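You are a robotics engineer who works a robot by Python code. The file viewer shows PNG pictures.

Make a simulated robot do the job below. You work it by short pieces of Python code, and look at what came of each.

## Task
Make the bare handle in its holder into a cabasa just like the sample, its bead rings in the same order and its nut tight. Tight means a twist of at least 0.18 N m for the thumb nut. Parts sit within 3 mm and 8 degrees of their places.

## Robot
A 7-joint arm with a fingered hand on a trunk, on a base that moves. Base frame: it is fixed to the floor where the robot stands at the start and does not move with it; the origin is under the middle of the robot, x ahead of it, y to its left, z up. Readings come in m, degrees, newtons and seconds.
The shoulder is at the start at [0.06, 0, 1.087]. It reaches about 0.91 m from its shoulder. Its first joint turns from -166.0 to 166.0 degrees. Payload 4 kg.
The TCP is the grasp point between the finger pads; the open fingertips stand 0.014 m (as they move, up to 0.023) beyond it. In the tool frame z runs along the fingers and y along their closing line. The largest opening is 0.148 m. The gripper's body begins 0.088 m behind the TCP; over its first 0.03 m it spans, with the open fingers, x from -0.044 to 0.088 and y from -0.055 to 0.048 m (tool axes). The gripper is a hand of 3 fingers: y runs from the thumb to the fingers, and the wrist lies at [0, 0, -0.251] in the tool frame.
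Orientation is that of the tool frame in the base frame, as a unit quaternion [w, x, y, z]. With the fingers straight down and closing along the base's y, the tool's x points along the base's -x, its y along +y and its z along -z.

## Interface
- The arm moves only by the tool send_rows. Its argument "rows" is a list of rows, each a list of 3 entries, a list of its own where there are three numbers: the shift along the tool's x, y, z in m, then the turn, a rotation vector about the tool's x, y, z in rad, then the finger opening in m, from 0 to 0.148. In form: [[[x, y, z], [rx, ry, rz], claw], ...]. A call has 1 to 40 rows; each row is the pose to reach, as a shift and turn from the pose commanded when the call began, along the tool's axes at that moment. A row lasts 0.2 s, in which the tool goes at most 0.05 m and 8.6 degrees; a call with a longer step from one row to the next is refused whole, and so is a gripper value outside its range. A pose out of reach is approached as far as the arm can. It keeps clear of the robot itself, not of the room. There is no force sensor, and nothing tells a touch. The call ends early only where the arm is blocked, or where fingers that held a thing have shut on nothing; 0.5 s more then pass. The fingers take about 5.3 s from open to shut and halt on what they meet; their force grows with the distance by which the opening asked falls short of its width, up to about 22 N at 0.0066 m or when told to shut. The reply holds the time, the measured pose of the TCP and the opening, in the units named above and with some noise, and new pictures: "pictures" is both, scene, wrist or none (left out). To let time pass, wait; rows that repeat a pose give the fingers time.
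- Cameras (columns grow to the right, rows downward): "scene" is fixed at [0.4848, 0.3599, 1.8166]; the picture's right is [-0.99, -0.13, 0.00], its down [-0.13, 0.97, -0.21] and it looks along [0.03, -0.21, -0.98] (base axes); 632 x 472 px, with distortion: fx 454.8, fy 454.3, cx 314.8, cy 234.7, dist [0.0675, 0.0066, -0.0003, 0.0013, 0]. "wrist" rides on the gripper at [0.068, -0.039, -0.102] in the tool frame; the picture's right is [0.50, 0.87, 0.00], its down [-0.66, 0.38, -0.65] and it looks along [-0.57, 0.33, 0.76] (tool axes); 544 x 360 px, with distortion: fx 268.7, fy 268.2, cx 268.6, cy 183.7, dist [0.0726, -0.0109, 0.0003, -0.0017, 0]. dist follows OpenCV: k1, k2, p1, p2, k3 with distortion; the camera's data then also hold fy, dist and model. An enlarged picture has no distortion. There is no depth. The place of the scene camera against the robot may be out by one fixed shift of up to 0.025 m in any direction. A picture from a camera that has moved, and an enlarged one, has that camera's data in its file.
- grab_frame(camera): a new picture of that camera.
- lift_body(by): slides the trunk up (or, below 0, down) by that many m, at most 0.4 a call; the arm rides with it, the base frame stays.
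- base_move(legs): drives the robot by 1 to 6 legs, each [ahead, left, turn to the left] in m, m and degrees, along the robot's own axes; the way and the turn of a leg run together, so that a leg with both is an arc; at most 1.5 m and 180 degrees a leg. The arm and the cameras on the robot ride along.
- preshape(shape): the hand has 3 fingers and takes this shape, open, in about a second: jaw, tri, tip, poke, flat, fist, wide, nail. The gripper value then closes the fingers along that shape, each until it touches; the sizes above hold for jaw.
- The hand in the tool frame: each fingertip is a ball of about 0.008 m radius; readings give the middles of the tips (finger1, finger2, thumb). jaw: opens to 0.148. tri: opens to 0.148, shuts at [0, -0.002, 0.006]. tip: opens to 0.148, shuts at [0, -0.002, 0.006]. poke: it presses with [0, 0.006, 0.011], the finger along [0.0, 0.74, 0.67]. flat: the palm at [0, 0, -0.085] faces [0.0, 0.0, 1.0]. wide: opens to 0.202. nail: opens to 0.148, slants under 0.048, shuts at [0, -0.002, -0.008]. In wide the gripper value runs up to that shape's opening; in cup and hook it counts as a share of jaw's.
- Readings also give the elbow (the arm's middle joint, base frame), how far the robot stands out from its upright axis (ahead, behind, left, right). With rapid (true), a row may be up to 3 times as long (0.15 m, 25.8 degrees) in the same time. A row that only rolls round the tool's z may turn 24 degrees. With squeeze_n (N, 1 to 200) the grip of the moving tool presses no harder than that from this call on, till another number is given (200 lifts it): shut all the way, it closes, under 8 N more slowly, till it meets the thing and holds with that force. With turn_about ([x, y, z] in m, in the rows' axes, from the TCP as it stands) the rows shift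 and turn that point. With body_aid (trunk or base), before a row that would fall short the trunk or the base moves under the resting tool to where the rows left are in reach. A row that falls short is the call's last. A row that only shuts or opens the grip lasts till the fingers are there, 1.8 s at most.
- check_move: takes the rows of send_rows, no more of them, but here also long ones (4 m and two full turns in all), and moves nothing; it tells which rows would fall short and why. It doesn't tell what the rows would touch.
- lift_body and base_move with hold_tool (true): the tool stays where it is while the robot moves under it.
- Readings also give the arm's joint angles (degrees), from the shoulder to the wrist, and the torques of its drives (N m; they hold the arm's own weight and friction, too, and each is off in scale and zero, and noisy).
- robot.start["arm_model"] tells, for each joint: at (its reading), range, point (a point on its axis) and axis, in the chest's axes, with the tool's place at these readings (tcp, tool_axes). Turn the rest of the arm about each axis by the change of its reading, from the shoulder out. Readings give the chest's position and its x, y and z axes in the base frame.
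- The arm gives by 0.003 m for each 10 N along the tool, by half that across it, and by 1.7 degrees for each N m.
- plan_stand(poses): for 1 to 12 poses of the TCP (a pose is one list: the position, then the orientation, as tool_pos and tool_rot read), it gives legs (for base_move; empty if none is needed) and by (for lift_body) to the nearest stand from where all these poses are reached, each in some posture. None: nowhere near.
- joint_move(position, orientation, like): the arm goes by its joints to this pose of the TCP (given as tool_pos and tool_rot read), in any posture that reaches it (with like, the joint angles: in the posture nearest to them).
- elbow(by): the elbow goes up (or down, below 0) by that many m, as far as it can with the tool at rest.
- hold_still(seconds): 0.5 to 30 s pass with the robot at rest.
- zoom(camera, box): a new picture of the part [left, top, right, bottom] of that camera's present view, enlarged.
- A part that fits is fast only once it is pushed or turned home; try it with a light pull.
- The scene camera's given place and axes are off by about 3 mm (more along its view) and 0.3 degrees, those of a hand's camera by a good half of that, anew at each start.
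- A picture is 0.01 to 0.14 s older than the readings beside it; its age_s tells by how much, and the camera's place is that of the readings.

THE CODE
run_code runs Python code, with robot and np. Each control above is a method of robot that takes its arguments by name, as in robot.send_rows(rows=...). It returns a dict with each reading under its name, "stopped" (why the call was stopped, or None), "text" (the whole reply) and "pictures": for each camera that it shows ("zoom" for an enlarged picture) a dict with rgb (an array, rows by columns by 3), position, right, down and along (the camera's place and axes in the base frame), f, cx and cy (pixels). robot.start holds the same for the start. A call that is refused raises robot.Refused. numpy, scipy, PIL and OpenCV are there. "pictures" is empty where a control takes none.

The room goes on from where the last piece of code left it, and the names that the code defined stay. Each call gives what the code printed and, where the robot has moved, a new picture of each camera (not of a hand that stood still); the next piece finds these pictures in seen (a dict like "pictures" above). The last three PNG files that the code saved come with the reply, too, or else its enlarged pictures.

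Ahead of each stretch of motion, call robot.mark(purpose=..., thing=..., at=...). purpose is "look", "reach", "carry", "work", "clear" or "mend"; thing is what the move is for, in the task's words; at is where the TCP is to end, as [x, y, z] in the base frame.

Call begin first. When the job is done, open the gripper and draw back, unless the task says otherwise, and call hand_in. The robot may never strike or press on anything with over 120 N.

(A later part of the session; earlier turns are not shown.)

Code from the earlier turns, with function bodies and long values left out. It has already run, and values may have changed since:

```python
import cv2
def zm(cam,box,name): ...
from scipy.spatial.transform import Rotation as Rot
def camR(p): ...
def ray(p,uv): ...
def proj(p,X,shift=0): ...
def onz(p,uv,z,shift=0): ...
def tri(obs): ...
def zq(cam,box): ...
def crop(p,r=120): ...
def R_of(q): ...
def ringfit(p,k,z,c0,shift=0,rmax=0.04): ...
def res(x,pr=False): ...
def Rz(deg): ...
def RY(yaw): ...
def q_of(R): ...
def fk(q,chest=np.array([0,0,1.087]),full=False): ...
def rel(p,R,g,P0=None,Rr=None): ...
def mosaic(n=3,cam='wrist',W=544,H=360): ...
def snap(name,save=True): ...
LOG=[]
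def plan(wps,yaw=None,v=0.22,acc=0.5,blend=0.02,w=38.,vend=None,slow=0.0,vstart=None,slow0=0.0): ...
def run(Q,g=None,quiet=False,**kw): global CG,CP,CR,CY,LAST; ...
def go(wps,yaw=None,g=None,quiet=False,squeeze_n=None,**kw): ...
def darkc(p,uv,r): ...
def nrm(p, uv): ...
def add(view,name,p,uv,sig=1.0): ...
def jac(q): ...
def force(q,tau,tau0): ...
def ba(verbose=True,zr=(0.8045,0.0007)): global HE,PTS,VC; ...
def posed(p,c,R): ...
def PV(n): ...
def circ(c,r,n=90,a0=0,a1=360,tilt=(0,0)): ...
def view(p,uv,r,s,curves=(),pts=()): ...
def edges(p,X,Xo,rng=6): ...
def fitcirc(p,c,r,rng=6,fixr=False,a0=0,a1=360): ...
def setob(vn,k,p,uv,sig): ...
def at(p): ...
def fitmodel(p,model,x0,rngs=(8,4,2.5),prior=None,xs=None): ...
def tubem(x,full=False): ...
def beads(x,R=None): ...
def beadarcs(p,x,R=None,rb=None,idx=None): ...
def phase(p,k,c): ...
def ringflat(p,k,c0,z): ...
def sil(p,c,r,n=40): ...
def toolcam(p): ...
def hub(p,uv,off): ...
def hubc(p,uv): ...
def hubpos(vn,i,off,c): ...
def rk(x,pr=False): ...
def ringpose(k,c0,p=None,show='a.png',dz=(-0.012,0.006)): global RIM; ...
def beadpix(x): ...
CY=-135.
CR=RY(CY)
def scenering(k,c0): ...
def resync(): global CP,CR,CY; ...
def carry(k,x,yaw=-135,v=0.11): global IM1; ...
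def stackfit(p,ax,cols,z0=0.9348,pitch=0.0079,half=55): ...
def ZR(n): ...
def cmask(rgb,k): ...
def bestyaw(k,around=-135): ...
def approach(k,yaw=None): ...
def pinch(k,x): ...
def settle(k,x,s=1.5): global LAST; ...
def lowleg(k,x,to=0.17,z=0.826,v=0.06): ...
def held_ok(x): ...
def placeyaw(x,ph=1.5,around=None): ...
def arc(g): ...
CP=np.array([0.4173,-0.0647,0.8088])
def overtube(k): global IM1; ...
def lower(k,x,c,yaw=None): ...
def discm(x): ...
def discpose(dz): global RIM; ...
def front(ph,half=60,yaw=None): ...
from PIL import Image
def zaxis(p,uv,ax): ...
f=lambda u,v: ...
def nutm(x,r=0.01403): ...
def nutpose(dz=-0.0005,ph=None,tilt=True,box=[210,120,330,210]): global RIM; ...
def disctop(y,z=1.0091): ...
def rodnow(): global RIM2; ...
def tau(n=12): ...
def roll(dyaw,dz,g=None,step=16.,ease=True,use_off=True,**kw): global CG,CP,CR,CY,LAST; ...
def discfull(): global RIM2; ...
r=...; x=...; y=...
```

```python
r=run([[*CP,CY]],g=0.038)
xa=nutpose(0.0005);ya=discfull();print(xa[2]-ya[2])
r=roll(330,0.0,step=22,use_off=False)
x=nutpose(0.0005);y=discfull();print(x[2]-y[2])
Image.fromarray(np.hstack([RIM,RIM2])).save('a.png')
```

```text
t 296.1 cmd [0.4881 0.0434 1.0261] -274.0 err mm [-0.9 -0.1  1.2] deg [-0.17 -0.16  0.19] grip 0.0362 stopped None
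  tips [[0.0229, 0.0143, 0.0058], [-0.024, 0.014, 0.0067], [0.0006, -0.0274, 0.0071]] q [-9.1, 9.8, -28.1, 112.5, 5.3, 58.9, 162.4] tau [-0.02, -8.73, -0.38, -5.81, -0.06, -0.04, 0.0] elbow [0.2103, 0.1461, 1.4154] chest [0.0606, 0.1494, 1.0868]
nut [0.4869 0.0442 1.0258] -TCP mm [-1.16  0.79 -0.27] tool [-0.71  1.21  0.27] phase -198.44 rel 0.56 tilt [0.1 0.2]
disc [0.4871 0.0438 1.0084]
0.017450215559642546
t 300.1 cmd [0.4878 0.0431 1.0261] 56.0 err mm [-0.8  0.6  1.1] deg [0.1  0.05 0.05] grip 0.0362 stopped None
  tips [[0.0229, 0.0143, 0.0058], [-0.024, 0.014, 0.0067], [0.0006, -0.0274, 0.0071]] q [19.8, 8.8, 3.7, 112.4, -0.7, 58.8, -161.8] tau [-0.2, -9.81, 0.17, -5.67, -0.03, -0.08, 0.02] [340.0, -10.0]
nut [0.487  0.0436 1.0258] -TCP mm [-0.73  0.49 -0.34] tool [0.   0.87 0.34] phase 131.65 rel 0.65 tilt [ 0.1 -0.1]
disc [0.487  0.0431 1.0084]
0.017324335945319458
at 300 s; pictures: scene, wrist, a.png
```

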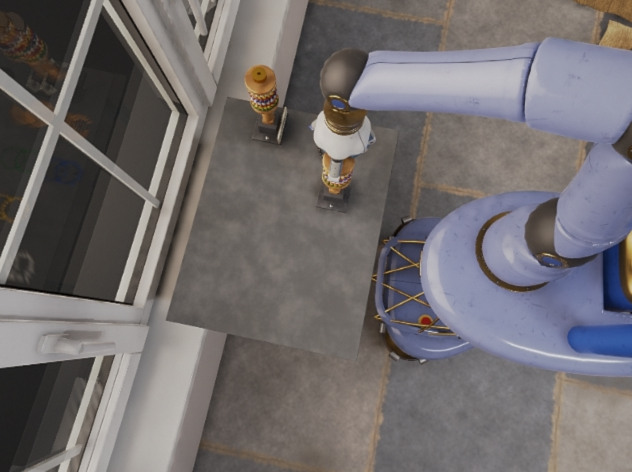

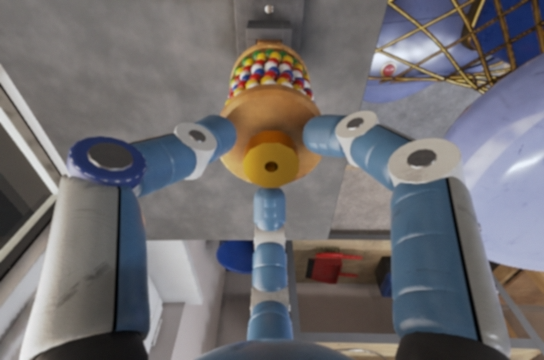

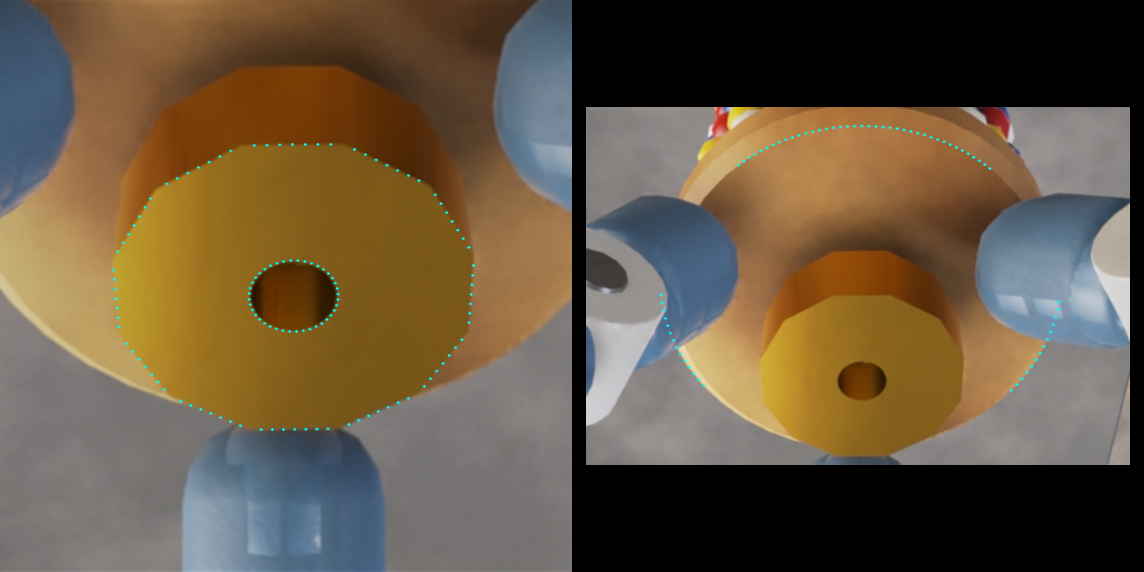

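```python
noff=np.array([-0.0003,0.0007,0]);NAX=np.array([0.4874,0.0438])
r=run([[*CP,CY]],g=0.0,squeeze_n=14)
for d in (-150,-90,-90):
    r=roll(d,d/360*0.0011,step=18)
    x=nutpose(0);y=rodnow()
    if abs(r['joint torques'][6])>0.08 or abs(x[3]-CY-75)>3: break
Image.fromarray(np.hstack([RIM,RIM2])).save('a.png')
```

```text
t 301.3 cmd [0.4878 0.0431 1.0261] 56.0 err mm [-0.9 -0.  -0.3] deg [ 0.1   0.05 -0.15] grip 0.0237 stopped None
  tips [[0.0177, 0.0086, 0.0058], [-0.016, 0.0092, 0.0057], [0.0001, -0.0189, 0.0054]] q [19.8, 8.9, 3.7, 112.5, -0.7, 58.7, -161.7] tau [0.1, -9.73, 0.35, -6.6, -0.09, -0.01, 0.0] elbow [0.2068, 0.1226, 1.4139] chest [0.0606, 0.1494, 1.0867]
t 303.9 cmd [0.4867 0.0441 1.0256] -94.0 err mm [-0.2 -0.8 -0. ] deg [-0.25 -0.07 -0.13] grip 0.0239 stopped None
  tips [[0.0159, 0.0094, 0.0047], [-0.016, 0.0092, 0.0057], [0.0001, -0.0189, 0.0054]] q [7.8, 8.8, -9.2, 112.8, 1.4, 58.5, -13.5] tau [-0.16, -9.81, -0.02, -6.69, 0.1, 0.06, 0.03] [190.0, -160.0]
nut [0.4868 0.0441 1.0263] -TCP mm [ 0.08 -0.    0.62] tool [ 0.    0.08 -0.62] phase -18.72 rel 0.28 tilt [0.2 0. ]
disc centre [0.4882 0.0443]
t 305.7 cmd [0.4877 0.0445 1.0254] -184.0 err mm [-0.7 -0.8  0.7] deg [ 0.    0.11 -0.01] grip 0.0236 stopped None
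  tips [[0.0174, 0.0087, 0.0058], [-0.016, 0.0092, 0.0057], [0.0001, -0.0189, 0.0054]] q [0.5, 9.2, -17.3, 112.7, 3.1, 58.7, 74.8] tau [-0.08, -10.44, 0.1, -6.38, 0.03, -0.05, -0.02] [100.0, -250.0]
nut [0.4878 0.0442 1.0257] -TCP mm [ 0.07 -0.25  0.37] tool [ 0.09  0.25 -0.37] phase -107.19 rel 1.81 tilt [-0.1  0.1]
disc centre [0.4883 0.0444]
t 307.5 cmd [0.4881 0.0435 1.0251] -274.0 err mm [-1.3 -0.1  0.3] deg [0.09 0.24 0.11] grip 0.0236 stopped None
  tips [[0.0174, 0.0087, 0.0058], [-0.016, 0.0092, 0.0057], [0.0001, -0.0189, 0.0054]] q [-11.6, 10.3, -30.9, 112.6, 6.1, 58.9, 161.7] tau [0.01, -9.89, -0.56, -6.52, -0.13, -0.14, -0.02] [10.0, -340.0]
nut [0.4879 0.0433 1.0255] -TCP mm [-0.15 -0.12  0.45] tool [ 0.13  0.15 -0.45] phase -197.77 rel 1.23 tilt [-0.1  0.2]
disc centre [0.4881 0.0428]
at 308 s; pictures: scene, wrist, a.png
```

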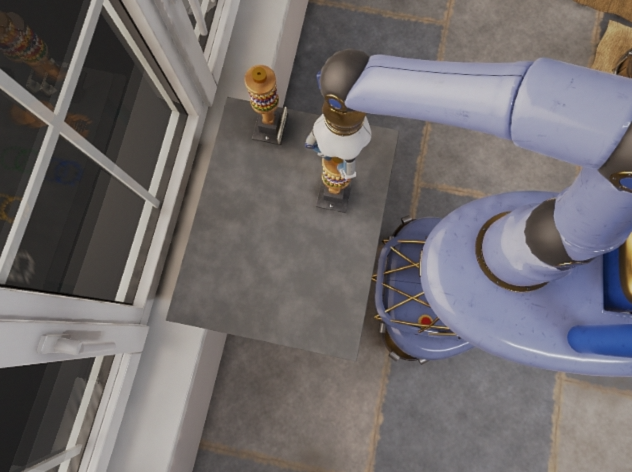

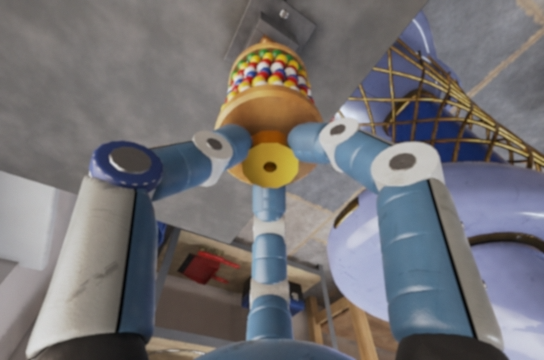

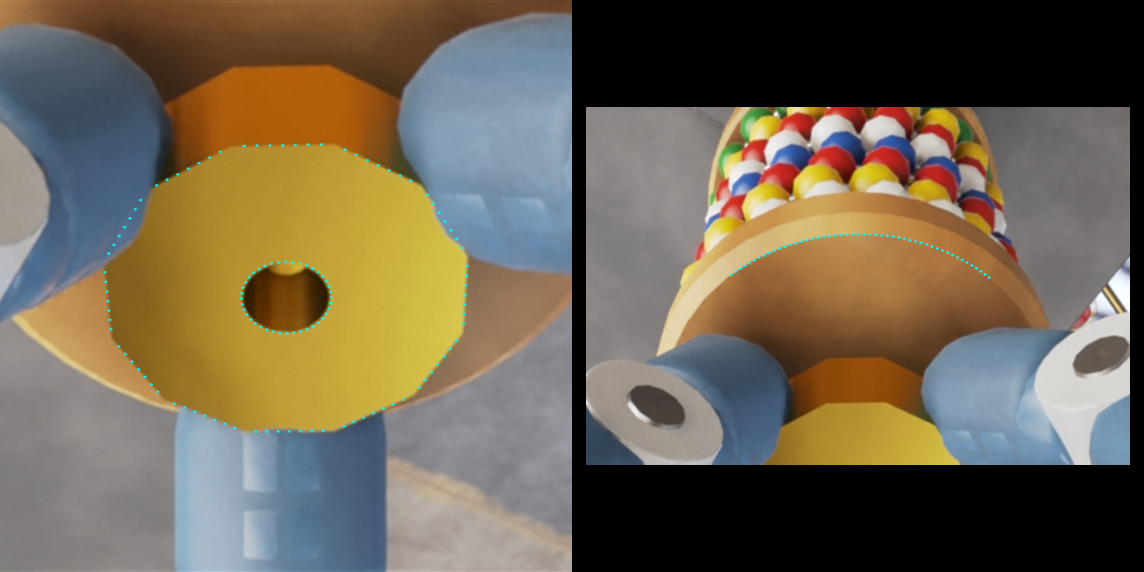

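```python
r=run([[*CP,CY]],g=0.038)
xa=nutpose(0.0005);ya=discfull();print(xa[2]-ya[2])
noff=np.array([-0.0002,0.0005,0]);NAX=np.array([0.4875,0.0438])
r=roll(301,0.0002,step=22,use_off=False)
x=nutpose(0.0005);y=discfull();print(x[2]-y[2])
r=run([[*CP,CY]],g=0.0,squeeze_n=20)
x=nutpose(0.0005)
r=roll(-80,-0.0002,step=14)
x=nutpose(0);y=rodnow()
Image.fromarray(np.hstack([RIM,RIM2])).save('a.png')
```

```text
t 308.9 cmd [0.4881 0.0435 1.0251] -274.0 err mm [-2.2 -0.2  0.9] deg [0.17 0.16 0.44] grip 0.0375 stopped None
  tips [[0.0229, 0.0132, 0.006], [-0.0248, 0.0136, 0.0057], [0.0004, -0.0261, 0.0063]] q [-11.6, 10.2, -30.9, 112.5, 6.0, 59.0, 161.6] tau [-0.04, -8.55, -0.55, -5.87, -0.05, -0.02, 0.0] elbow [0.2114, 0.1523, 1.4155] chest [0.0606, 0.1494, 1.087]
nut [0.4874 0.0436 1.0246] -TCP mm [-0.71  0.19 -0.47] tool [-0.14  0.72  0.47] phase -197.81 rel 1.19 tilt [ 0.2 -0. ]
disc [0.4876 0.0434 1.008 ]
0.01664181271520815
t 312.5 cmd [0.4875 0.0433 1.0253] 27.0 err mm [-0.5  0.   0.9] deg [-0.03  0.11  0.41] grip 0.0373 stopped None
  tips [[0.0229, 0.0132, 0.006], [-0.0236, 0.0138, 0.0065], [0.0004, -0.0261, 0.0063]] q [16.0, 8.9, -0.4, 112.6, 0.0, 58.6, -133.8] tau [-0.24, -9.55, 0.07, -5.65, -0.06, -0.07, 0.02] [310.0, -40.0]
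nut [0.4872 0.0441 1.0251] -TCP mm [-0.34  0.79 -0.15] tool [-0.06  0.86  0.15] phase 102.04 rel 0.04 tilt [ 0.3 -0.2]
disc [0.487  0.0437 1.0086]
0.016566490282021062
t 313.9 cmd [0.4875 0.0433 1.0253] 27.0 err mm [-1.9 -0.7  0.9] deg [-0.03  0.11  0.18] grip 0.0222 stopped None
  tips [[0.0159, 0.0087, 0.0059], [-0.0163, 0.0088, 0.0063], [-0.0008, -0.0186, 0.0053]] q [16.0, 8.9, -0.5, 112.6, 0.0, 58.5, -133.6] tau [0.01, -9.82, 0.24, -6.81, -0.06, 0.03, -0.02] elbow [0.2087, 0.1282, 1.4139] chest [0.0607, 0.1494, 1.0869]
nut [0.4872 0.044  1.026 ] -TCP mm [-0.32  0.72  0.66] tool [-0.04  0.78 -0.66] phase 102.45 rel 0.45 tilt [ 0.3 -0.1]
t 315.9 cmd [0.487  0.0437 1.0251] -53.0 err mm [ 0.9 -0.2 -0.7] deg [ 0.1  -0.05  0.18] grip 0.0222 stopped None
  tips [[0.0172, 0.0082, 0.0064], [-0.0158, 0.0096, 0.0061], [-0.0008, -0.0186, 0.0053]] q [9.7, 8.9, -7.4, 112.8, 1.5, 58.4, -55.0] tau [-0.24, -9.82, -0.02, -6.83, 0.05, 0.08, 0.03] [230.0, -120.0]
nut [0.4876 0.0442 1.0257] -TCP mm [0.59 0.53 0.63] tool [ 0.06  0.79 -0.63] phase 23.99 rel 1.99 tilt [-0.3 -0.1]
disc centre [0.4872 0.0442]
at 316 s; pictures: scene, wrist, a.png
```

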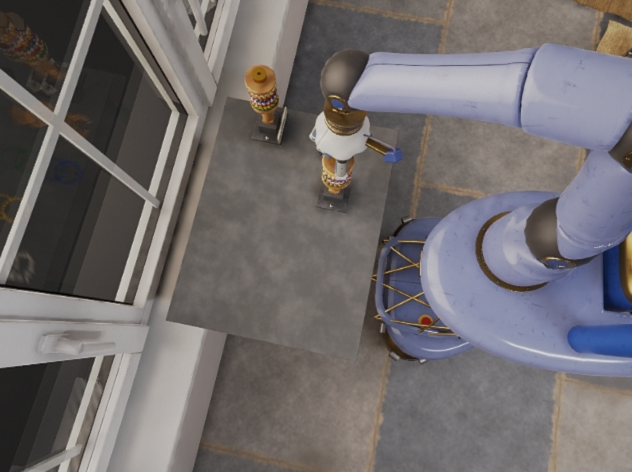

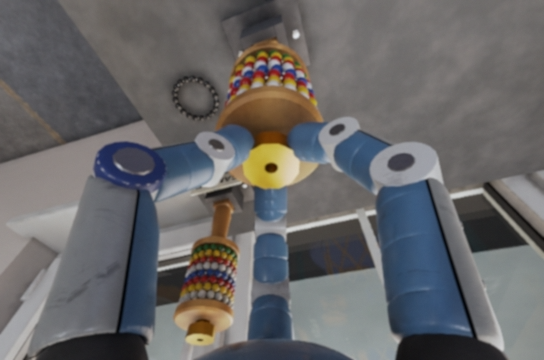

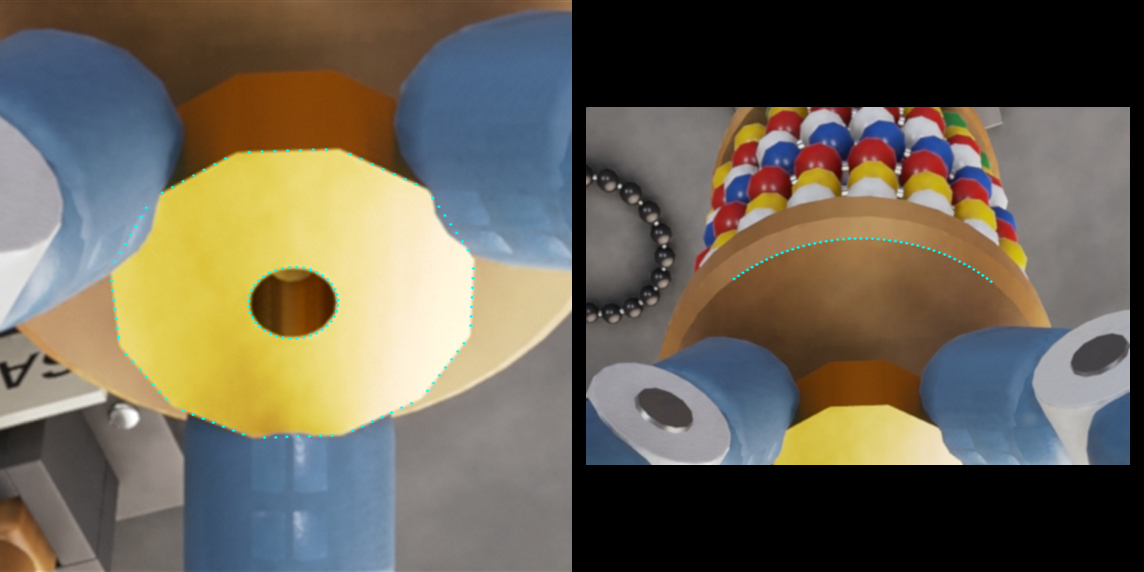

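```python
while CY>-240:
    r=roll(-30,-0.00008,step=10,ease=False)
    x=nutpose(0,ph=CY+77)
    if abs(r['joint torques'][6])>0.075 or abs(x[3]-CY-75)>4: break
y=rodnow()
Image.fromarray(np.hstack([RIM,RIM2])).save('a.png')
```

```text
t 316.8 cmd [0.487  0.0439 1.025 ] -83.0 err mm [ 0.7 -0.6 -0.8] deg [0.08 0.09 0.13] grip 0.0223 stopped None
  tips [[0.0152, 0.0099, 0.0048], [-0.0157, 0.0089, 0.0063], [-0.0008, -0.0186, 0.0053]] q [7.3, 8.9, -10.0, 112.8, 1.9, 58.4, -25.2] tau [-0.21, -10.56, -0.12, -6.35, 0.0, -0.07, -0.04] [200.0, -150.0]
nut [0.4877 0.0439 1.0258] -TCP mm [ 0.71 -0.06  0.8 ] tool [-0.14  0.7  -0.8 ] phase -7.94 rel 0.06 tilt [0.  0.3]
t 317.8 cmd [0.4871 0.0442 1.0249] -113.0 err mm [-0.6  0.4  1. ] deg [0.   0.   0.16] grip 0.0223 stopped None
  tips [[0.0152, 0.0099, 0.0048], [-0.0157, 0.0089, 0.0063], [-0.0008, -0.0186, 0.0053]] q [4.7, 9.0, -12.6, 112.8, 2.3, 58.4, 4.4] tau [0.09, -9.63, -0.13, -6.82, 0.07, 0.08, 0.05] [170.0, -180.0]
nut [0.4877 0.0434 1.0253] -TCP mm [ 0.61 -0.74  0.41] tool [-0.44  0.85 -0.41] phase -38.1 rel -0.1 tilt [-0.2 -0. ]
t 319.0 cmd [0.4874 0.0443 1.0249] -143.0 err mm [-0.5 -0.   1. ] deg [-0.04  0.11 -0.02] grip 0.0221 stopped None
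  tips [[0.0158, 0.0075, 0.0063], [-0.0158, 0.0103, 0.0066], [-0.0008, -0.0186, 0.0053]] q [2.3, 9.3, -15.4, 112.6, 2.8, 58.6, 34.1] tau [-0.32, -9.69, -0.23, -6.85, -0.01, -0.01, 0.04] [140.0, -210.0]
nut [0.4877 0.0436 1.0253] -TCP mm [ 0.33 -0.73  0.43] tool [-0.17  0.78 -0.43] phase -66.37 rel 1.63 tilt [-0.1 -0. ]
t 320.0 cmd [0.4876 0.0443 1.0248] -173.0 err mm [-0.5 -0.3 -1.4] deg [ 0.11  0.12 -0.  ] grip 0.0221 stopped None
  tips [[0.0158, 0.0075, 0.0063], [-0.0158, 0.0103, 0.0066], [-0.0008, -0.0186, 0.0053]] q [-0.3, 9.5, -18.2, 112.5, 3.4, 58.7, 63.5] tau [-0.3, -9.8, -0.24, -6.86, 0.03, -0.06, 0.02] [110.0, -240.0]
nut [0.4876 0.0436 1.0254] -TCP mm [-0.02 -0.73  0.58] tool [-0.11  0.72 -0.58] phase -96.44 rel 1.56 tilt [0. 0.]
t 321.0 cmd [0.4879 0.0442 1.0247] -203.0 err mm [-1.  -0.4 -1.5] deg [0.18 0.31 0.16] grip 0.0221 stopped None
  tips [[0.0157, 0.0103, 0.0044], [-0.016, 0.009, 0.0053], [-0.0008, -0.0186, 0.0053]] q [-2.9, 9.8, -21.2, 112.4, 4.2, 58.8, 92.7] tau [-0.33, -10.42, -0.41, -6.49, -0.01, -0.16, 0.0] [80.0, -270.0]
nut [0.4873 0.0436 1.0253] -TCP mm [-0.58 -0.63  0.61] tool [-0.29  0.8  -0.61] phase -127.62 rel 0.38 tilt [-0.6 -0.2]
t 322.0 cmd [0.488  0.0439 1.0246] -233.0 err mm [-1.3  0.2 -1.4] deg [-0.15 -0.05  0.02] grip 0.0221 stopped None
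  tips [[0.0157, 0.0103, 0.0044], [-0.016, 0.009, 0.0053], [-0.0008, -0.0186, 0.0053]] q [-5.8, 9.6, -24.2, 112.8, 4.6, 58.3, 122.5] tau [0.01, -9.73, -0.11, -6.48, -0.03, -0.17, -0.02] [50.0, -300.0]
nut [0.4873 0.0437 1.0253] -TCP mm [-0.67 -0.28  0.68] tool [-0.18  0.71 -0.68] phase -157.85 rel 0.15 tilt [-0.2  0.2]
t 323.0 cmd [0.488  0.0437 1.0245] -263.0 err mm [-0.4 -2.5  0.4] deg [-0.09  0.08 -0.19] grip 0.0222 stopped None
  tips [[0.0175, 0.0095, 0.0046], [-0.0162, 0.0101, 0.0058], [-0.0008, -0.0186, 0.0053]] q [-8.5, 10.1, -27.4, 112.6, 5.4, 58.6, 151.8] tau [-0.39, -9.49, -0.66, -6.9, 0.0, -0.11, 0.03] [20.0, -330.0]
nut [0.4873 0.0435 1.0252] -TCP mm [-0.69 -0.12  0.63] tool [ 0.03  0.7  -0.63] phase -185.8 rel 2.2 tilt [-0.1  0.5]
disc centre [0.4875 0.0432]
at 323 s; pictures: scene, wrist, a.png
```

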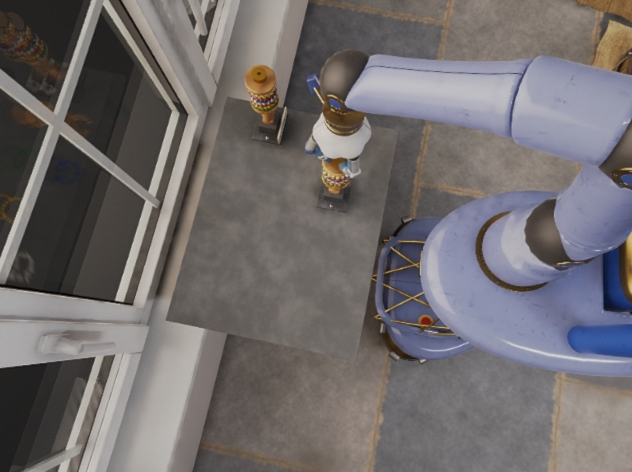

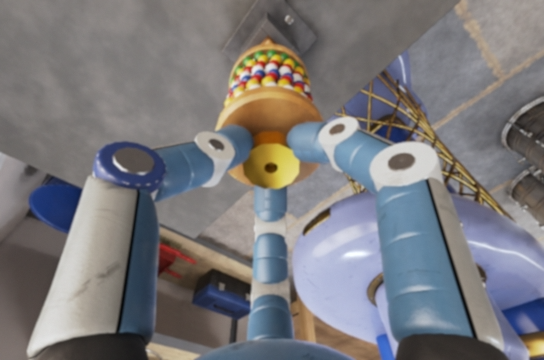

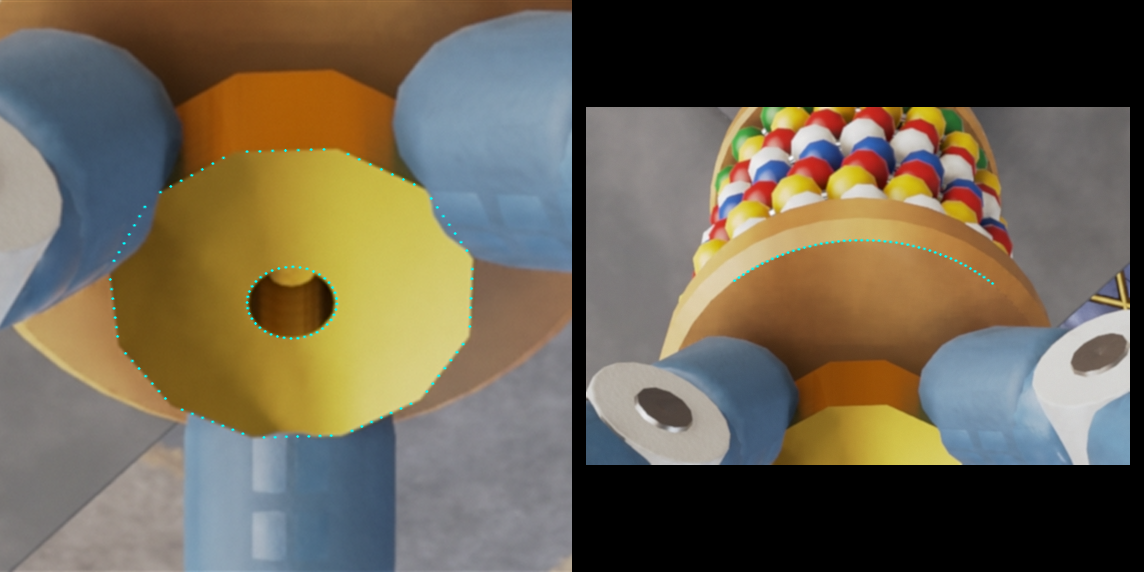

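```python
pw=at(zq('wrist',[246,150,294,182]))
pc=posed(zq('scene',[244,61,276,85]),*VC['scene'])
uvs=proj(pc,[0.6559,-0.1008,1.0254])[0]
cs,rs=fitcirc(pc,[0.6559,-0.1008,1.0254],0.0034,rng=6);print(cs,rs)
cw,rw=fitcirc(pw,x[:3],0.0034,rng=6);print(cw,rw)
ims=[]
for p,c in((pw,cw),(pc,cs)):
    uv=proj(p,c)[0];rr=np.linalg.norm(proj(p,c+[0.0034,0,0])[0]-uv)*1.5
    ims.append(cv2.resize(view(p,uv,rr,280/rr,[circ(c,0.0034,24)]+[circ(c-[0,0,d],0.00195,24) for d in(0.005,)]),(560,560)))
Image.fromarray(np.hstack(ims)).save('a.png')
```

```text
[ 0.6559 -0.1007  1.0254] 0.003319445831256613
[0.4873 0.0436 1.0252] 0.003313625986108336
at 323 s; pictures: a.png
```

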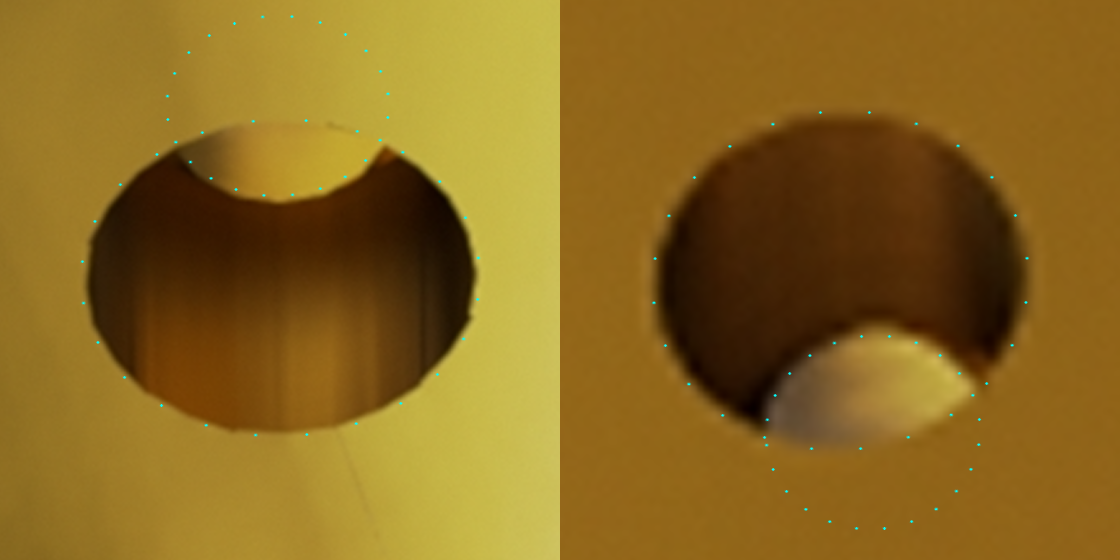

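```python
r=run([[*CP,CY]],g=0.038)
xa=nutpose(0.0005)
back=270+(xa[3]-CY-75)
r=roll(back,0.0003,step=22,use_off=False)
x=nutpose(0.0005);y=discfull();print(x[2]-y[2])
r=run([[*CP,CY]],g=0.0,squeeze_n=20)
x=nutpose(0.0005)
r=roll(-50,-0.0001,step=12)
x=nutpose(0,ph=CY+78);y=rodnow()
Image.fromarray(np.hstack([RIM,RIM2])).save('a.png')
```

```text
t 324.3 cmd [0.488  0.0437 1.0245] -263.0 err mm [-1.  -0.9  0.1] deg [ 0.    0.   -0.11] grip 0.0387 stopped None
  tips [[0.0243, 0.0125, 0.0056], [-0.0231, 0.0139, 0.0065], [0.0007, -0.0269, 0.0064]] q [-8.5, 10.0, -27.4, 112.5, 5.3, 58.7, 151.7] tau [0.05, -8.85, -0.32, -5.83, -0.06, -0.03, 0.0] elbow [0.2113, 0.1479, 1.4076] chest [0.0606, 0.1494, 1.087]
nut [0.4865 0.044  1.0242] -TCP mm [-1.56  0.33 -0.31] tool [-0.52  1.51  0.31] phase -186.06 rel 1.94 tilt [0.1 0.3]
t 327.8 cmd [0.4874 0.0433 1.0248] 8.9 err mm [-0.8 -0.5  1.8] deg [0.1  0.24 0.12] grip 0.0387 stopped None
  tips [[0.0243, 0.0125, 0.0056], [-0.0231, 0.0139, 0.0065], [0.0007, -0.0269, 0.0064]] q [16.1, 9.0, -0.5, 112.5, 0.2, 58.7, -115.8] tau [-0.28, -9.18, 0.14, -6.09, -0.06, -0.01, 0.03] [290.0, -60.0]
nut [0.4873 0.044  1.0244] -TCP mm [-0.08  0.7  -0.39] tool [-0.03  0.71  0.39] phase 83.61 rel -0.33 tilt [-0.1 -0.2]
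disc [0.4872 0.0437 1.0086]
0.015872782516413997
t 329.3 cmd [0.4874 0.0433 1.0248] 8.9 err mm [-0.9 -0.4  1.5] deg [0.11 0.12 0.01] grip 0.0239 stopped None
  tips [[0.0157, 0.0082, 0.006], [-0.0159, 0.0094, 0.0046], [-0.0004, -0.0191, 0.0054]] q [16.0, 9.0, -0.5, 112.5, 0.2, 58.7, -115.6] tau [-0.01, -9.77, 0.2, -6.43, -0.08, -0.06, -0.01] elbow [0.2049, 0.1261, 1.4134] chest [0.0606, 0.1494, 1.0869]
nut [0.488  0.0432 1.0249] -TCP mm [ 0.65 -0.1   0.06] tool [-0.63 -0.2  -0.06] phase 83.69 rel -0.25 tilt [ 0.2 -0.1]
t 331.2 cmd [0.487  0.0436 1.0247] -41.1 err mm [-0.2 -0.1  0.9] deg [ 0.07 -0.15 -0.05] grip 0.0239 stopped None
  tips [[0.0157, 0.0082, 0.006], [-0.0157, 0.0101, 0.0047], [-0.0004, -0.0191, 0.0054]] q [11.9, 8.8, -4.9, 112.9, 1.0, 58.3, -66.2] tau [-0.08, -9.81, 0.27, -6.87, -0.18, 0.0, -0.01] [240.0, -110.0]
nut [0.4873 0.043  1.0246] -TCP mm [ 0.31 -0.58 -0.16] tool [-0.62 -0.23  0.16] phase 35.16 rel 1.22 tilt [ 0.  -0.1]
disc centre [0.4868 0.043 ]
at 331 s; pictures: scene, wrist, a.png
```

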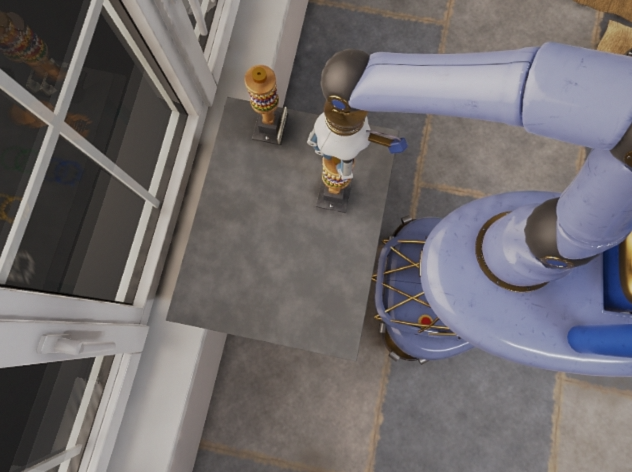

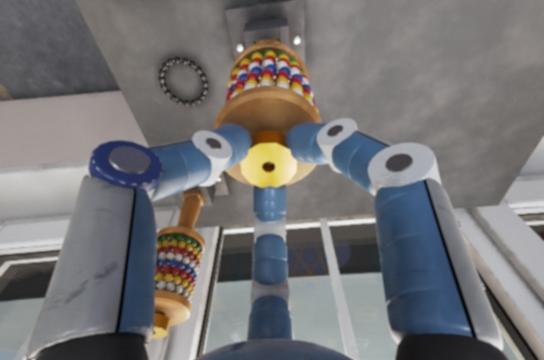

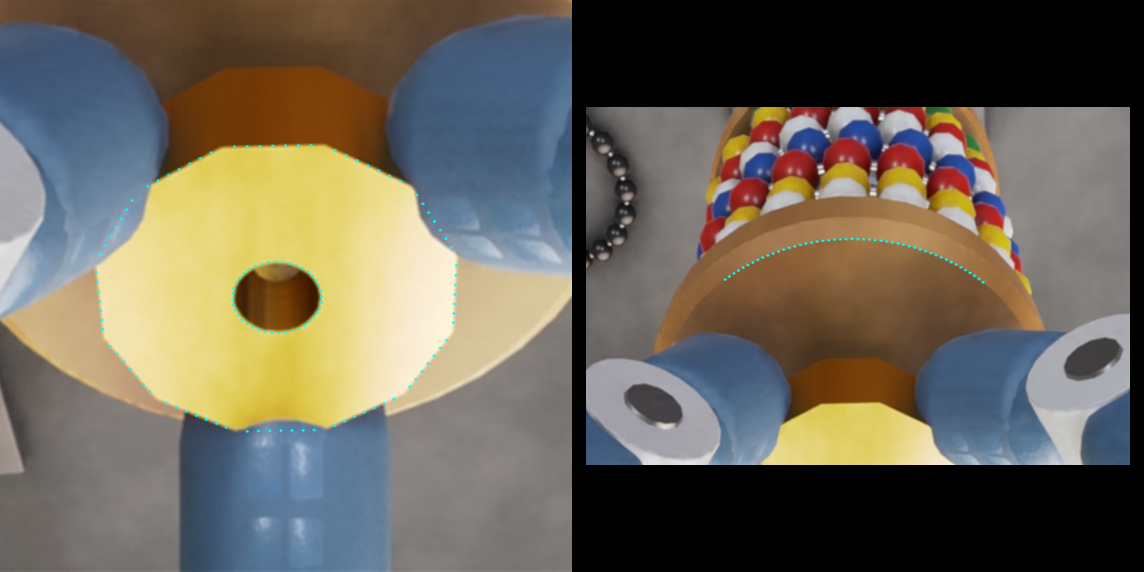

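```python
noff=np.array([-0.0005,0.0,0]);NAX=np.array([0.4875,0.0436])
while CY>-200:
    r=roll(-25,-0.00006,step=9,ease=False)
    x=nutpose(0,ph=CY+78)
    if abs(r['joint torques'][6])>0.075 or abs(x[3]-CY-75)>4: break
y=rodnow()
Image.fromarray(np.hstack([RIM,RIM2])).save('a.png')
```

```text
t 332.2 cmd [0.4873 0.0441 1.0247] -66.1 err mm [-0.1 -0.4  0.7] deg [0.   0.   0.05] grip 0.0239 stopped None
  tips [[0.0157, 0.0082, 0.006], [-0.0157, 0.0101, 0.0047], [-0.0004, -0.0191, 0.0054]] q [9.9, 9.0, -7.1, 112.6, 1.4, 58.6, -41.6] tau [-0.17, -9.93, -0.08, -6.77, -0.01, -0.07, 0.0] [220.0, -130.0]
nut [0.4873 0.0434 1.0246] -TCP mm [-0.03 -0.65 -0.09] tool [-0.58 -0.29  0.09] phase 10.26 rel 1.32 tilt [-0.1 -0.2]
t 333.1 cmd [0.4875 0.0441 1.0246] -91.1 err mm [-0.4 -0.3  0.8] deg [0.16 0.16 0.09] grip 0.0239 stopped None
  tips [[0.0157, 0.0082, 0.006], [-0.0157, 0.0101, 0.0047], [-0.0004, -0.0191, 0.0054]] q [7.9, 9.1, -9.3, 112.6, 1.8, 58.6, -17.0] tau [0.0, -10.35, -0.04, -6.4, 0.03, -0.03, 0.01] [190.0, -160.0]
nut [0.4872 0.0435 1.0245] -TCP mm [-0.29 -0.57 -0.16] tool [-0.58 -0.27  0.16] phase -14.53 rel 1.53 tilt [ 0.1 -0.2]
t 334.1 cmd [0.4877 0.044  1.0246] -116.1 err mm [-0.4 -0.3  0.7] deg [-0.02  0.26 -0.18] grip 0.0239 stopped None
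  tips [[0.0157, 0.0082, 0.006], [-0.0157, 0.0101, 0.0047], [-0.0004, -0.0191, 0.0054]] q [5.7, 9.1, -11.6, 112.6, 1.9, 58.5, 8.0] tau [-0.18, -9.75, -0.19, -6.78, 0.06, 0.06, 0.0] [170.0, -180.0]
nut [0.4872 0.0434 1.0241] -TCP mm [-0.49 -0.69 -0.47] tool [-0.83 -0.14  0.47] phase -39.74 rel 1.32 tilt [ 0.3 -0.1]
t 335.0 cmd [0.4879 0.0439 1.0245] -141.1 err mm [ 0.2 -1.2 -0.2] deg [ 0.03  0.25 -0.29] grip 0.0239 stopped None
  tips [[0.0151, 0.0092, 0.0054], [-0.0164, 0.0096, 0.0047], [-0.0004, -0.0191, 0.0054]] q [3.6, 9.3, -13.9, 112.5, 2.6, 58.6, 32.5] tau [-0.23, -10.08, -0.06, -6.33, 0.0, -0.06, 0.03] [140.0, -210.0]
nut [0.487  0.0434 1.0242] -TCP mm [-0.86 -0.54 -0.34] tool [-1.01 -0.11  0.34] phase -65.98 rel 0.08 tilt [ 0.1 -0. ]
t 336.0 cmd [0.488  0.0437 1.0244] -166.1 err mm [-0.1 -1.2 -0.3] deg [0.1  0.13 0.07] grip 0.0238 stopped None
  tips [[0.0157, 0.0083, 0.0059], [-0.0164, 0.0096, 0.0047], [-0.0004, -0.0191, 0.0054]] q [1.6, 9.4, -16.3, 112.6, 3.2, 58.6, 56.7] tau [-0.37, -9.66, -0.2, -5.51, 0.1, -0.02, 0.04] [120.0, -230.0]
nut [0.4871 0.0438 1.0244] -TCP mm [-0.87  0.06  0.  ] tool [-0.83 -0.27 -0.  ] phase -90.16 rel 0.91 tilt [ 0.1 -0.1]
t 337.0 cmd [0.488  0.0435 1.0244] -191.1 err mm [-0.1 -1.3 -0.4] deg [ 0.01  0.11 -0.07] grip 0.0238 stopped None
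  tips [[0.0155, 0.008, 0.006], [-0.0155, 0.01, 0.0054], [-0.0004, -0.0191, 0.0054]] q [-0.7, 9.5, -18.8, 112.7, 3.5, 58.4, 81.4] tau [-0.11, -9.96, -0.03, -6.39, -0.05, 0.06, 0.03] [90.0, -260.0]
nut [0.4876 0.044  1.0245] -TCP mm [-0.43  0.51  0.09] tool [-0.52 -0.42 -0.09] phase -113.05 rel 3.01 tilt [-0.2 -0.1]
t 338.1 cmd [0.4879 0.0433 1.0243] -216.1 err mm [-0.  -1.1 -0.3] deg [0.04 0.11 0.31] grip 0.0239 stopped None
  tips [[0.0155, 0.008, 0.006], [-0.0155, 0.01, 0.0054], [-0.0004, -0.0191, 0.0054]] q [-2.9, 9.6, -21.2, 112.7, 4.1, 58.4, 105.7] tau [-0.06, -9.28, -0.07, -6.01, 0.01, -0.22, 0.06] [70.0, -280.0]
nut [0.4876 0.0438 1.0243] -TCP mm [-0.35  0.52  0.01] tool [-0.59 -0.21 -0.01] phase -136.98 rel 4.08 tilt [-0.3  0.2]
disc centre [0.488  0.0437]
at 338 s; pictures: scene, wrist, a.png
```

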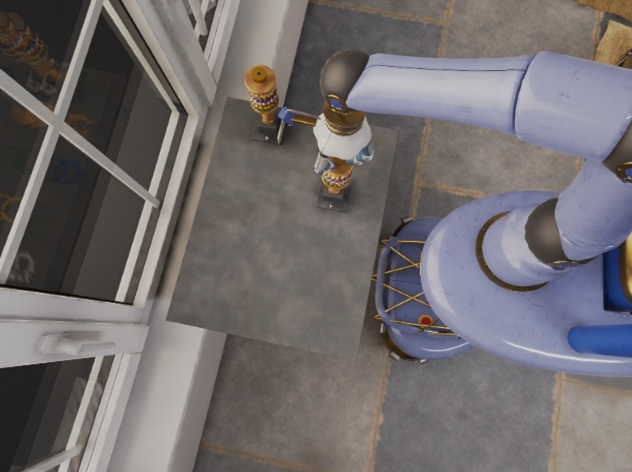

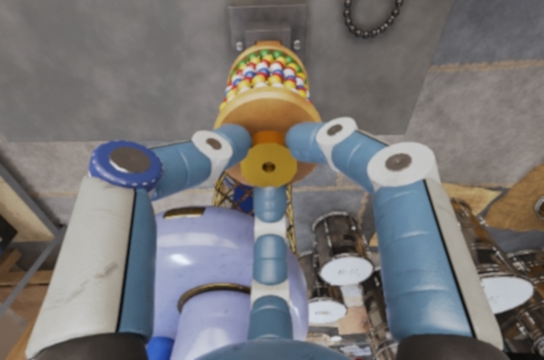

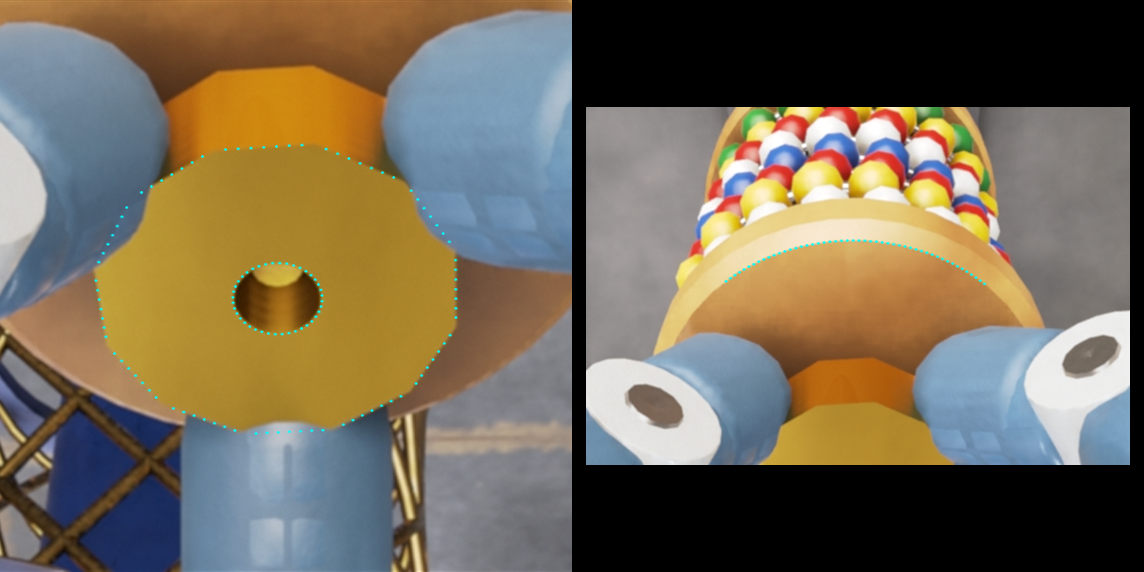

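```python
while CY>-260:
    lag=x[3]-CY
    r=roll(-20,-0.00005,step=7,ease=False)
    x=nutpose(0,ph=CY+lag+3)
    if abs(r['joint torques'][6])>0.24 or abs(x[3]-CY-75)>12: break
y=rodnow()
Image.fromarray(np.hstack([RIM,RIM2])).save('a.png')
```

```text
t 339.1 cmd [0.4878 0.0432 1.0243] -236.1 err mm [-0.6 -1.2 -0.4] deg [0.   0.   0.27] grip 0.0239 stopped None
  tips [[0.0155, 0.008, 0.006], [-0.0154, 0.0098, 0.0045], [-0.0004, -0.0191, 0.0054]] q [-4.7, 9.7, -23.3, 112.8, 4.5, 58.4, 125.2] tau [-0.37, -9.45, -0.37, -5.97, 0.13, -0.26, 0.14] [50.0, -300.0]
nut [0.4874 0.0435 1.0244] -TCP mm [-0.36  0.32  0.12] tool [-0.46  0.12 -0.12] phase -154.66 rel 6.4 tilt [0.2 0.2]
t 340.8 cmd [0.4876 0.0431 1.0242] -256.1 err mm [-1.7 -1.2 -0. ] deg [-0.16 -0.02  0.44] grip 0.0242 stopped None
  tips [[0.0155, 0.008, 0.006], [-0.0163, 0.0099, 0.0057], [-0.0004, -0.0191, 0.0054]] q [-6.6, 9.8, -25.4, 112.9, 4.8, 58.2, 144.6] tau [0.47, -8.51, -0.82, -6.27, -0.04, -0.25, 0.2] [30.0, -320.0]
nut [0.4875 0.0436 1.0246] -TCP mm [-0.16  0.44  0.35] tool [-0.47  0.05 -0.35] phase -173.79 rel 7.27 tilt [0.2 0.2]
t 341.9 cmd [0.4874 0.0431 1.0242] -276.1 err mm [-1.7 -0.9 -0.3] deg [-0.25 -0.07  0.39] grip 0.0243 stopped None
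  tips [[0.0155, 0.008, 0.006], [-0.0163, 0.0099, 0.0057], [-0.0004, -0.0191, 0.0054]] q [-8.6, 9.9, -27.5, 113.0, 5.1, 58.1, 164.4] tau [0.26, -7.99, -0.71, -5.42, 0.06, -0.06, 0.32] [10.0, -340.0]
nut [0.4874 0.0437 1.0246] -TCP mm [-0.06  0.59  0.47] tool [-0.58  0.12 -0.47] phase -191.64 rel 9.42 tilt [0.3 0.4]
disc centre [0.4875 0.0433]
at 342 s; pictures: scene, wrist, a.png
```

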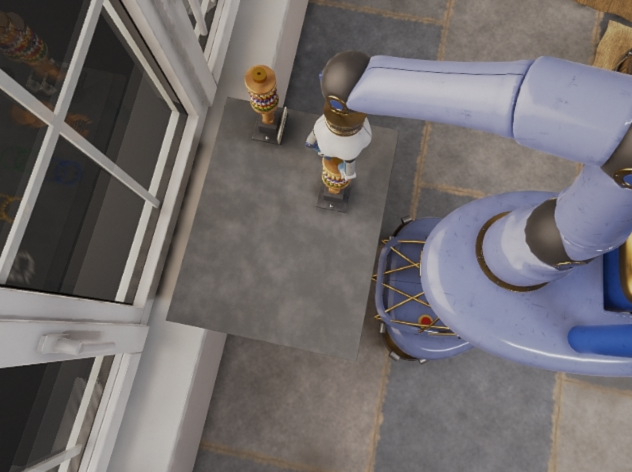

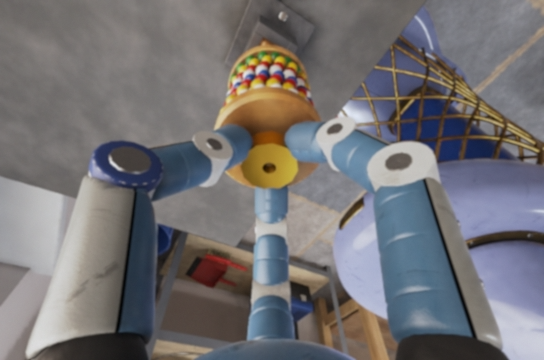

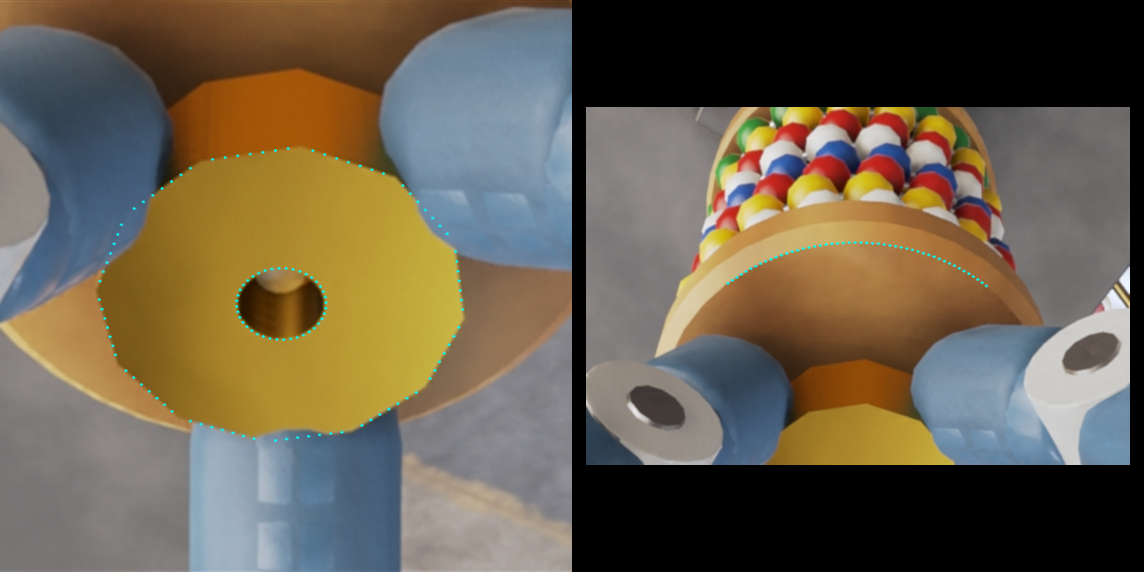

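```python
T=[]
for i in range(3):
    r=robot.hold_still(seconds=0.5);T.append(r['joint torques'][6])
    print(r['joint torques'],r['joint angles'],np.round(np.degrees(Rot.from_matrix(R_of(r['tool_rot'])@CR.T).as_rotvec()),2))
print(np.mean(T),'zero',np.mean([l[5][6] for l in LOG[:-60]]),np.std([l[5][6] for l in LOG[:-60]]))
x=nutpose(0,ph=x[3])
Image.fromarray(RIM).save('a.png')
```

```text
[0.39, -8.14, -0.7, -5.25, 0.1, -0.15, 0.31] [-8.6, 9.9, -27.5, 113.0, 5.1, 58.1, 164.3] [-0.25 -0.07  0.47]
[0.34, -8.05, -0.66, -5.29, 0.12, -0.17, 0.3] [-8.6, 9.9, -27.5, 113.0, 5.1, 58.1, 164.3] [-0.25 -0.07  0.47]
[0.27, -7.64, -0.57, -5.44, 0.14, -0.11, 0.28] [-8.6, 9.9, -27.5, 113.0, 5.1, 58.1, 164.3] [-0.25 -0.07  0.47]
0.2966666666666667 zero -0.006355932203389832 0.024895212739627994
nut [0.4874 0.0439 1.0247] -TCP mm [-0.06  0.81  0.52] tool [-0.8   0.14 -0.52] phase -193.68 rel 7.38 tilt [0.3 0.2]
at 343 s; pictures: scene, wrist, a.png
```

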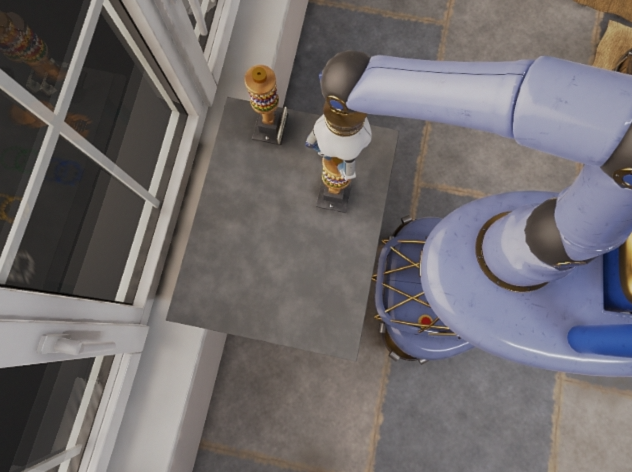

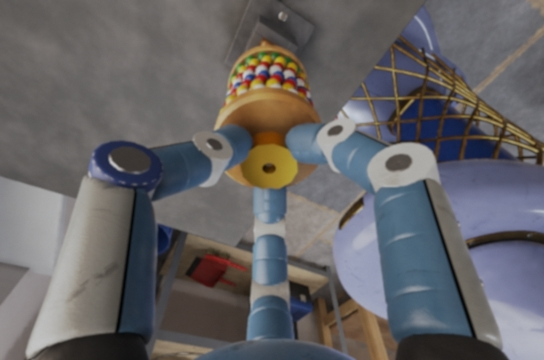

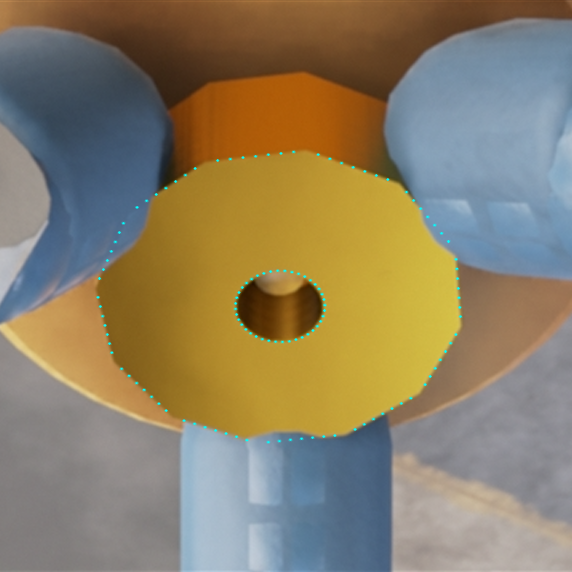

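```python
end=[0.43,0.02,1.14]
robot.mark(purpose='clear',thing='thumb nut',at=end)
Q=plan([[CP[0],CP[1],1.085],end],v=0.15,blend=0.02)
print(robot.check_move(rows=[rel(q[:3],RY(q[3]),0.06) for q in Q])['text'][:200])
r=run([[*CP,CY]],g=0.048)
x=nutpose(0,ph=x[3]);y=discfull();print('nut over disc',x[2]-y[2])
Image.fromarray(np.hstack([RIM,RIM2])).save('a.png')
r=run(Q,np.linspace(0.052,0.085,len(Q)))
zm('scene',[298,138,378,214],'b.png')
zm('scene',[222,58,306,146],'c.png')
```

```text
every row is in reach
fingertips at the last pose, as now bent (base frame): [[0.419, 0.005, 1.133], [0.421, 0.037, 1.134], [0.448, 0.018, 1.134]]
t 345.1 cmd [0.4874 0.0431 1.0242] -276.1 err mm [-0.6  0.2 -2.2] deg [-0.25 -0.07  0.06] grip 0.0475 stopped None
  tips [[0.0284, 0.0163, 0.0052], [-0.0265, 0.0155, 0.0053], [0.0005, -0.0321, 0.0064]] q [-8.6, 10.0, -27.6, 113.0, 5.2, 58.1, 164.7] tau [-0.04, -8.82, -0.33, -5.8, -0.05, -0.02, -0.01] elbow [0.2136, 0.1493, 1.4133] chest [0.0606, 0.1494, 1.0869]
nut [0.487  0.0441 1.0255] -TCP mm [-0.49  0.95  1.35] tool [-0.89  0.59 -1.35] phase -192.18 rel 8.88 tilt [0.3 0.1]
disc [0.4872 0.0437 1.0103]
nut over disc 0.015199031219870207
t 346.9 cmd [0.43 0.02 1.14] -276.1 err mm [-0.4 -0.5  0.3] deg [-0.17 -0.15  0.06] grip 0.0849 stopped None
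  tips [[0.0428, 0.0254, 0.0057], [-0.044, 0.0252, 0.0064], [0.0002, -0.0497, 0.0053]] q [-7.9, -4.7, -28.9, 106.7, -2.5, 77.2, 165.6] tau [0.08, -5.07, 0.63, -6.61, -0.06, 0.04, -0.03] elbow [0.1278, 0.136, 1.4244] chest [0.0605, 0.1494, 1.0869]
b.png (472, 632, 3) {'position': array([0.4848, 0.3599, 1.8166]), 'right': array([-0.9916, -0.1294,  0.    ]), 'down': array([-0.1264,  0.9689, -0.2129]), 'along': array([ 0.0275, -0.2111, -0.9771]), 'f': 2831.5, 'cx': 171.8, 'cy': 600.9, 'age_s': 0.029}
c.png (472, 632, 3) {'position': array([0.4848, 0.3599, 1.8166]), 'right': array([-0.9916, -0.1294,  0.    ]), 'down': array([-0.1264,  0.9689, -0.2129]), 'along': array([ 0.0275, -0.2111, -0.9771]), 'f': 2477.6, 'cx': 591.5, 'cy': 953.7, 'age_s': 0.029}
at 347 s; pictures: scene, wrist, a.png, b.png.png, c.png.png
```

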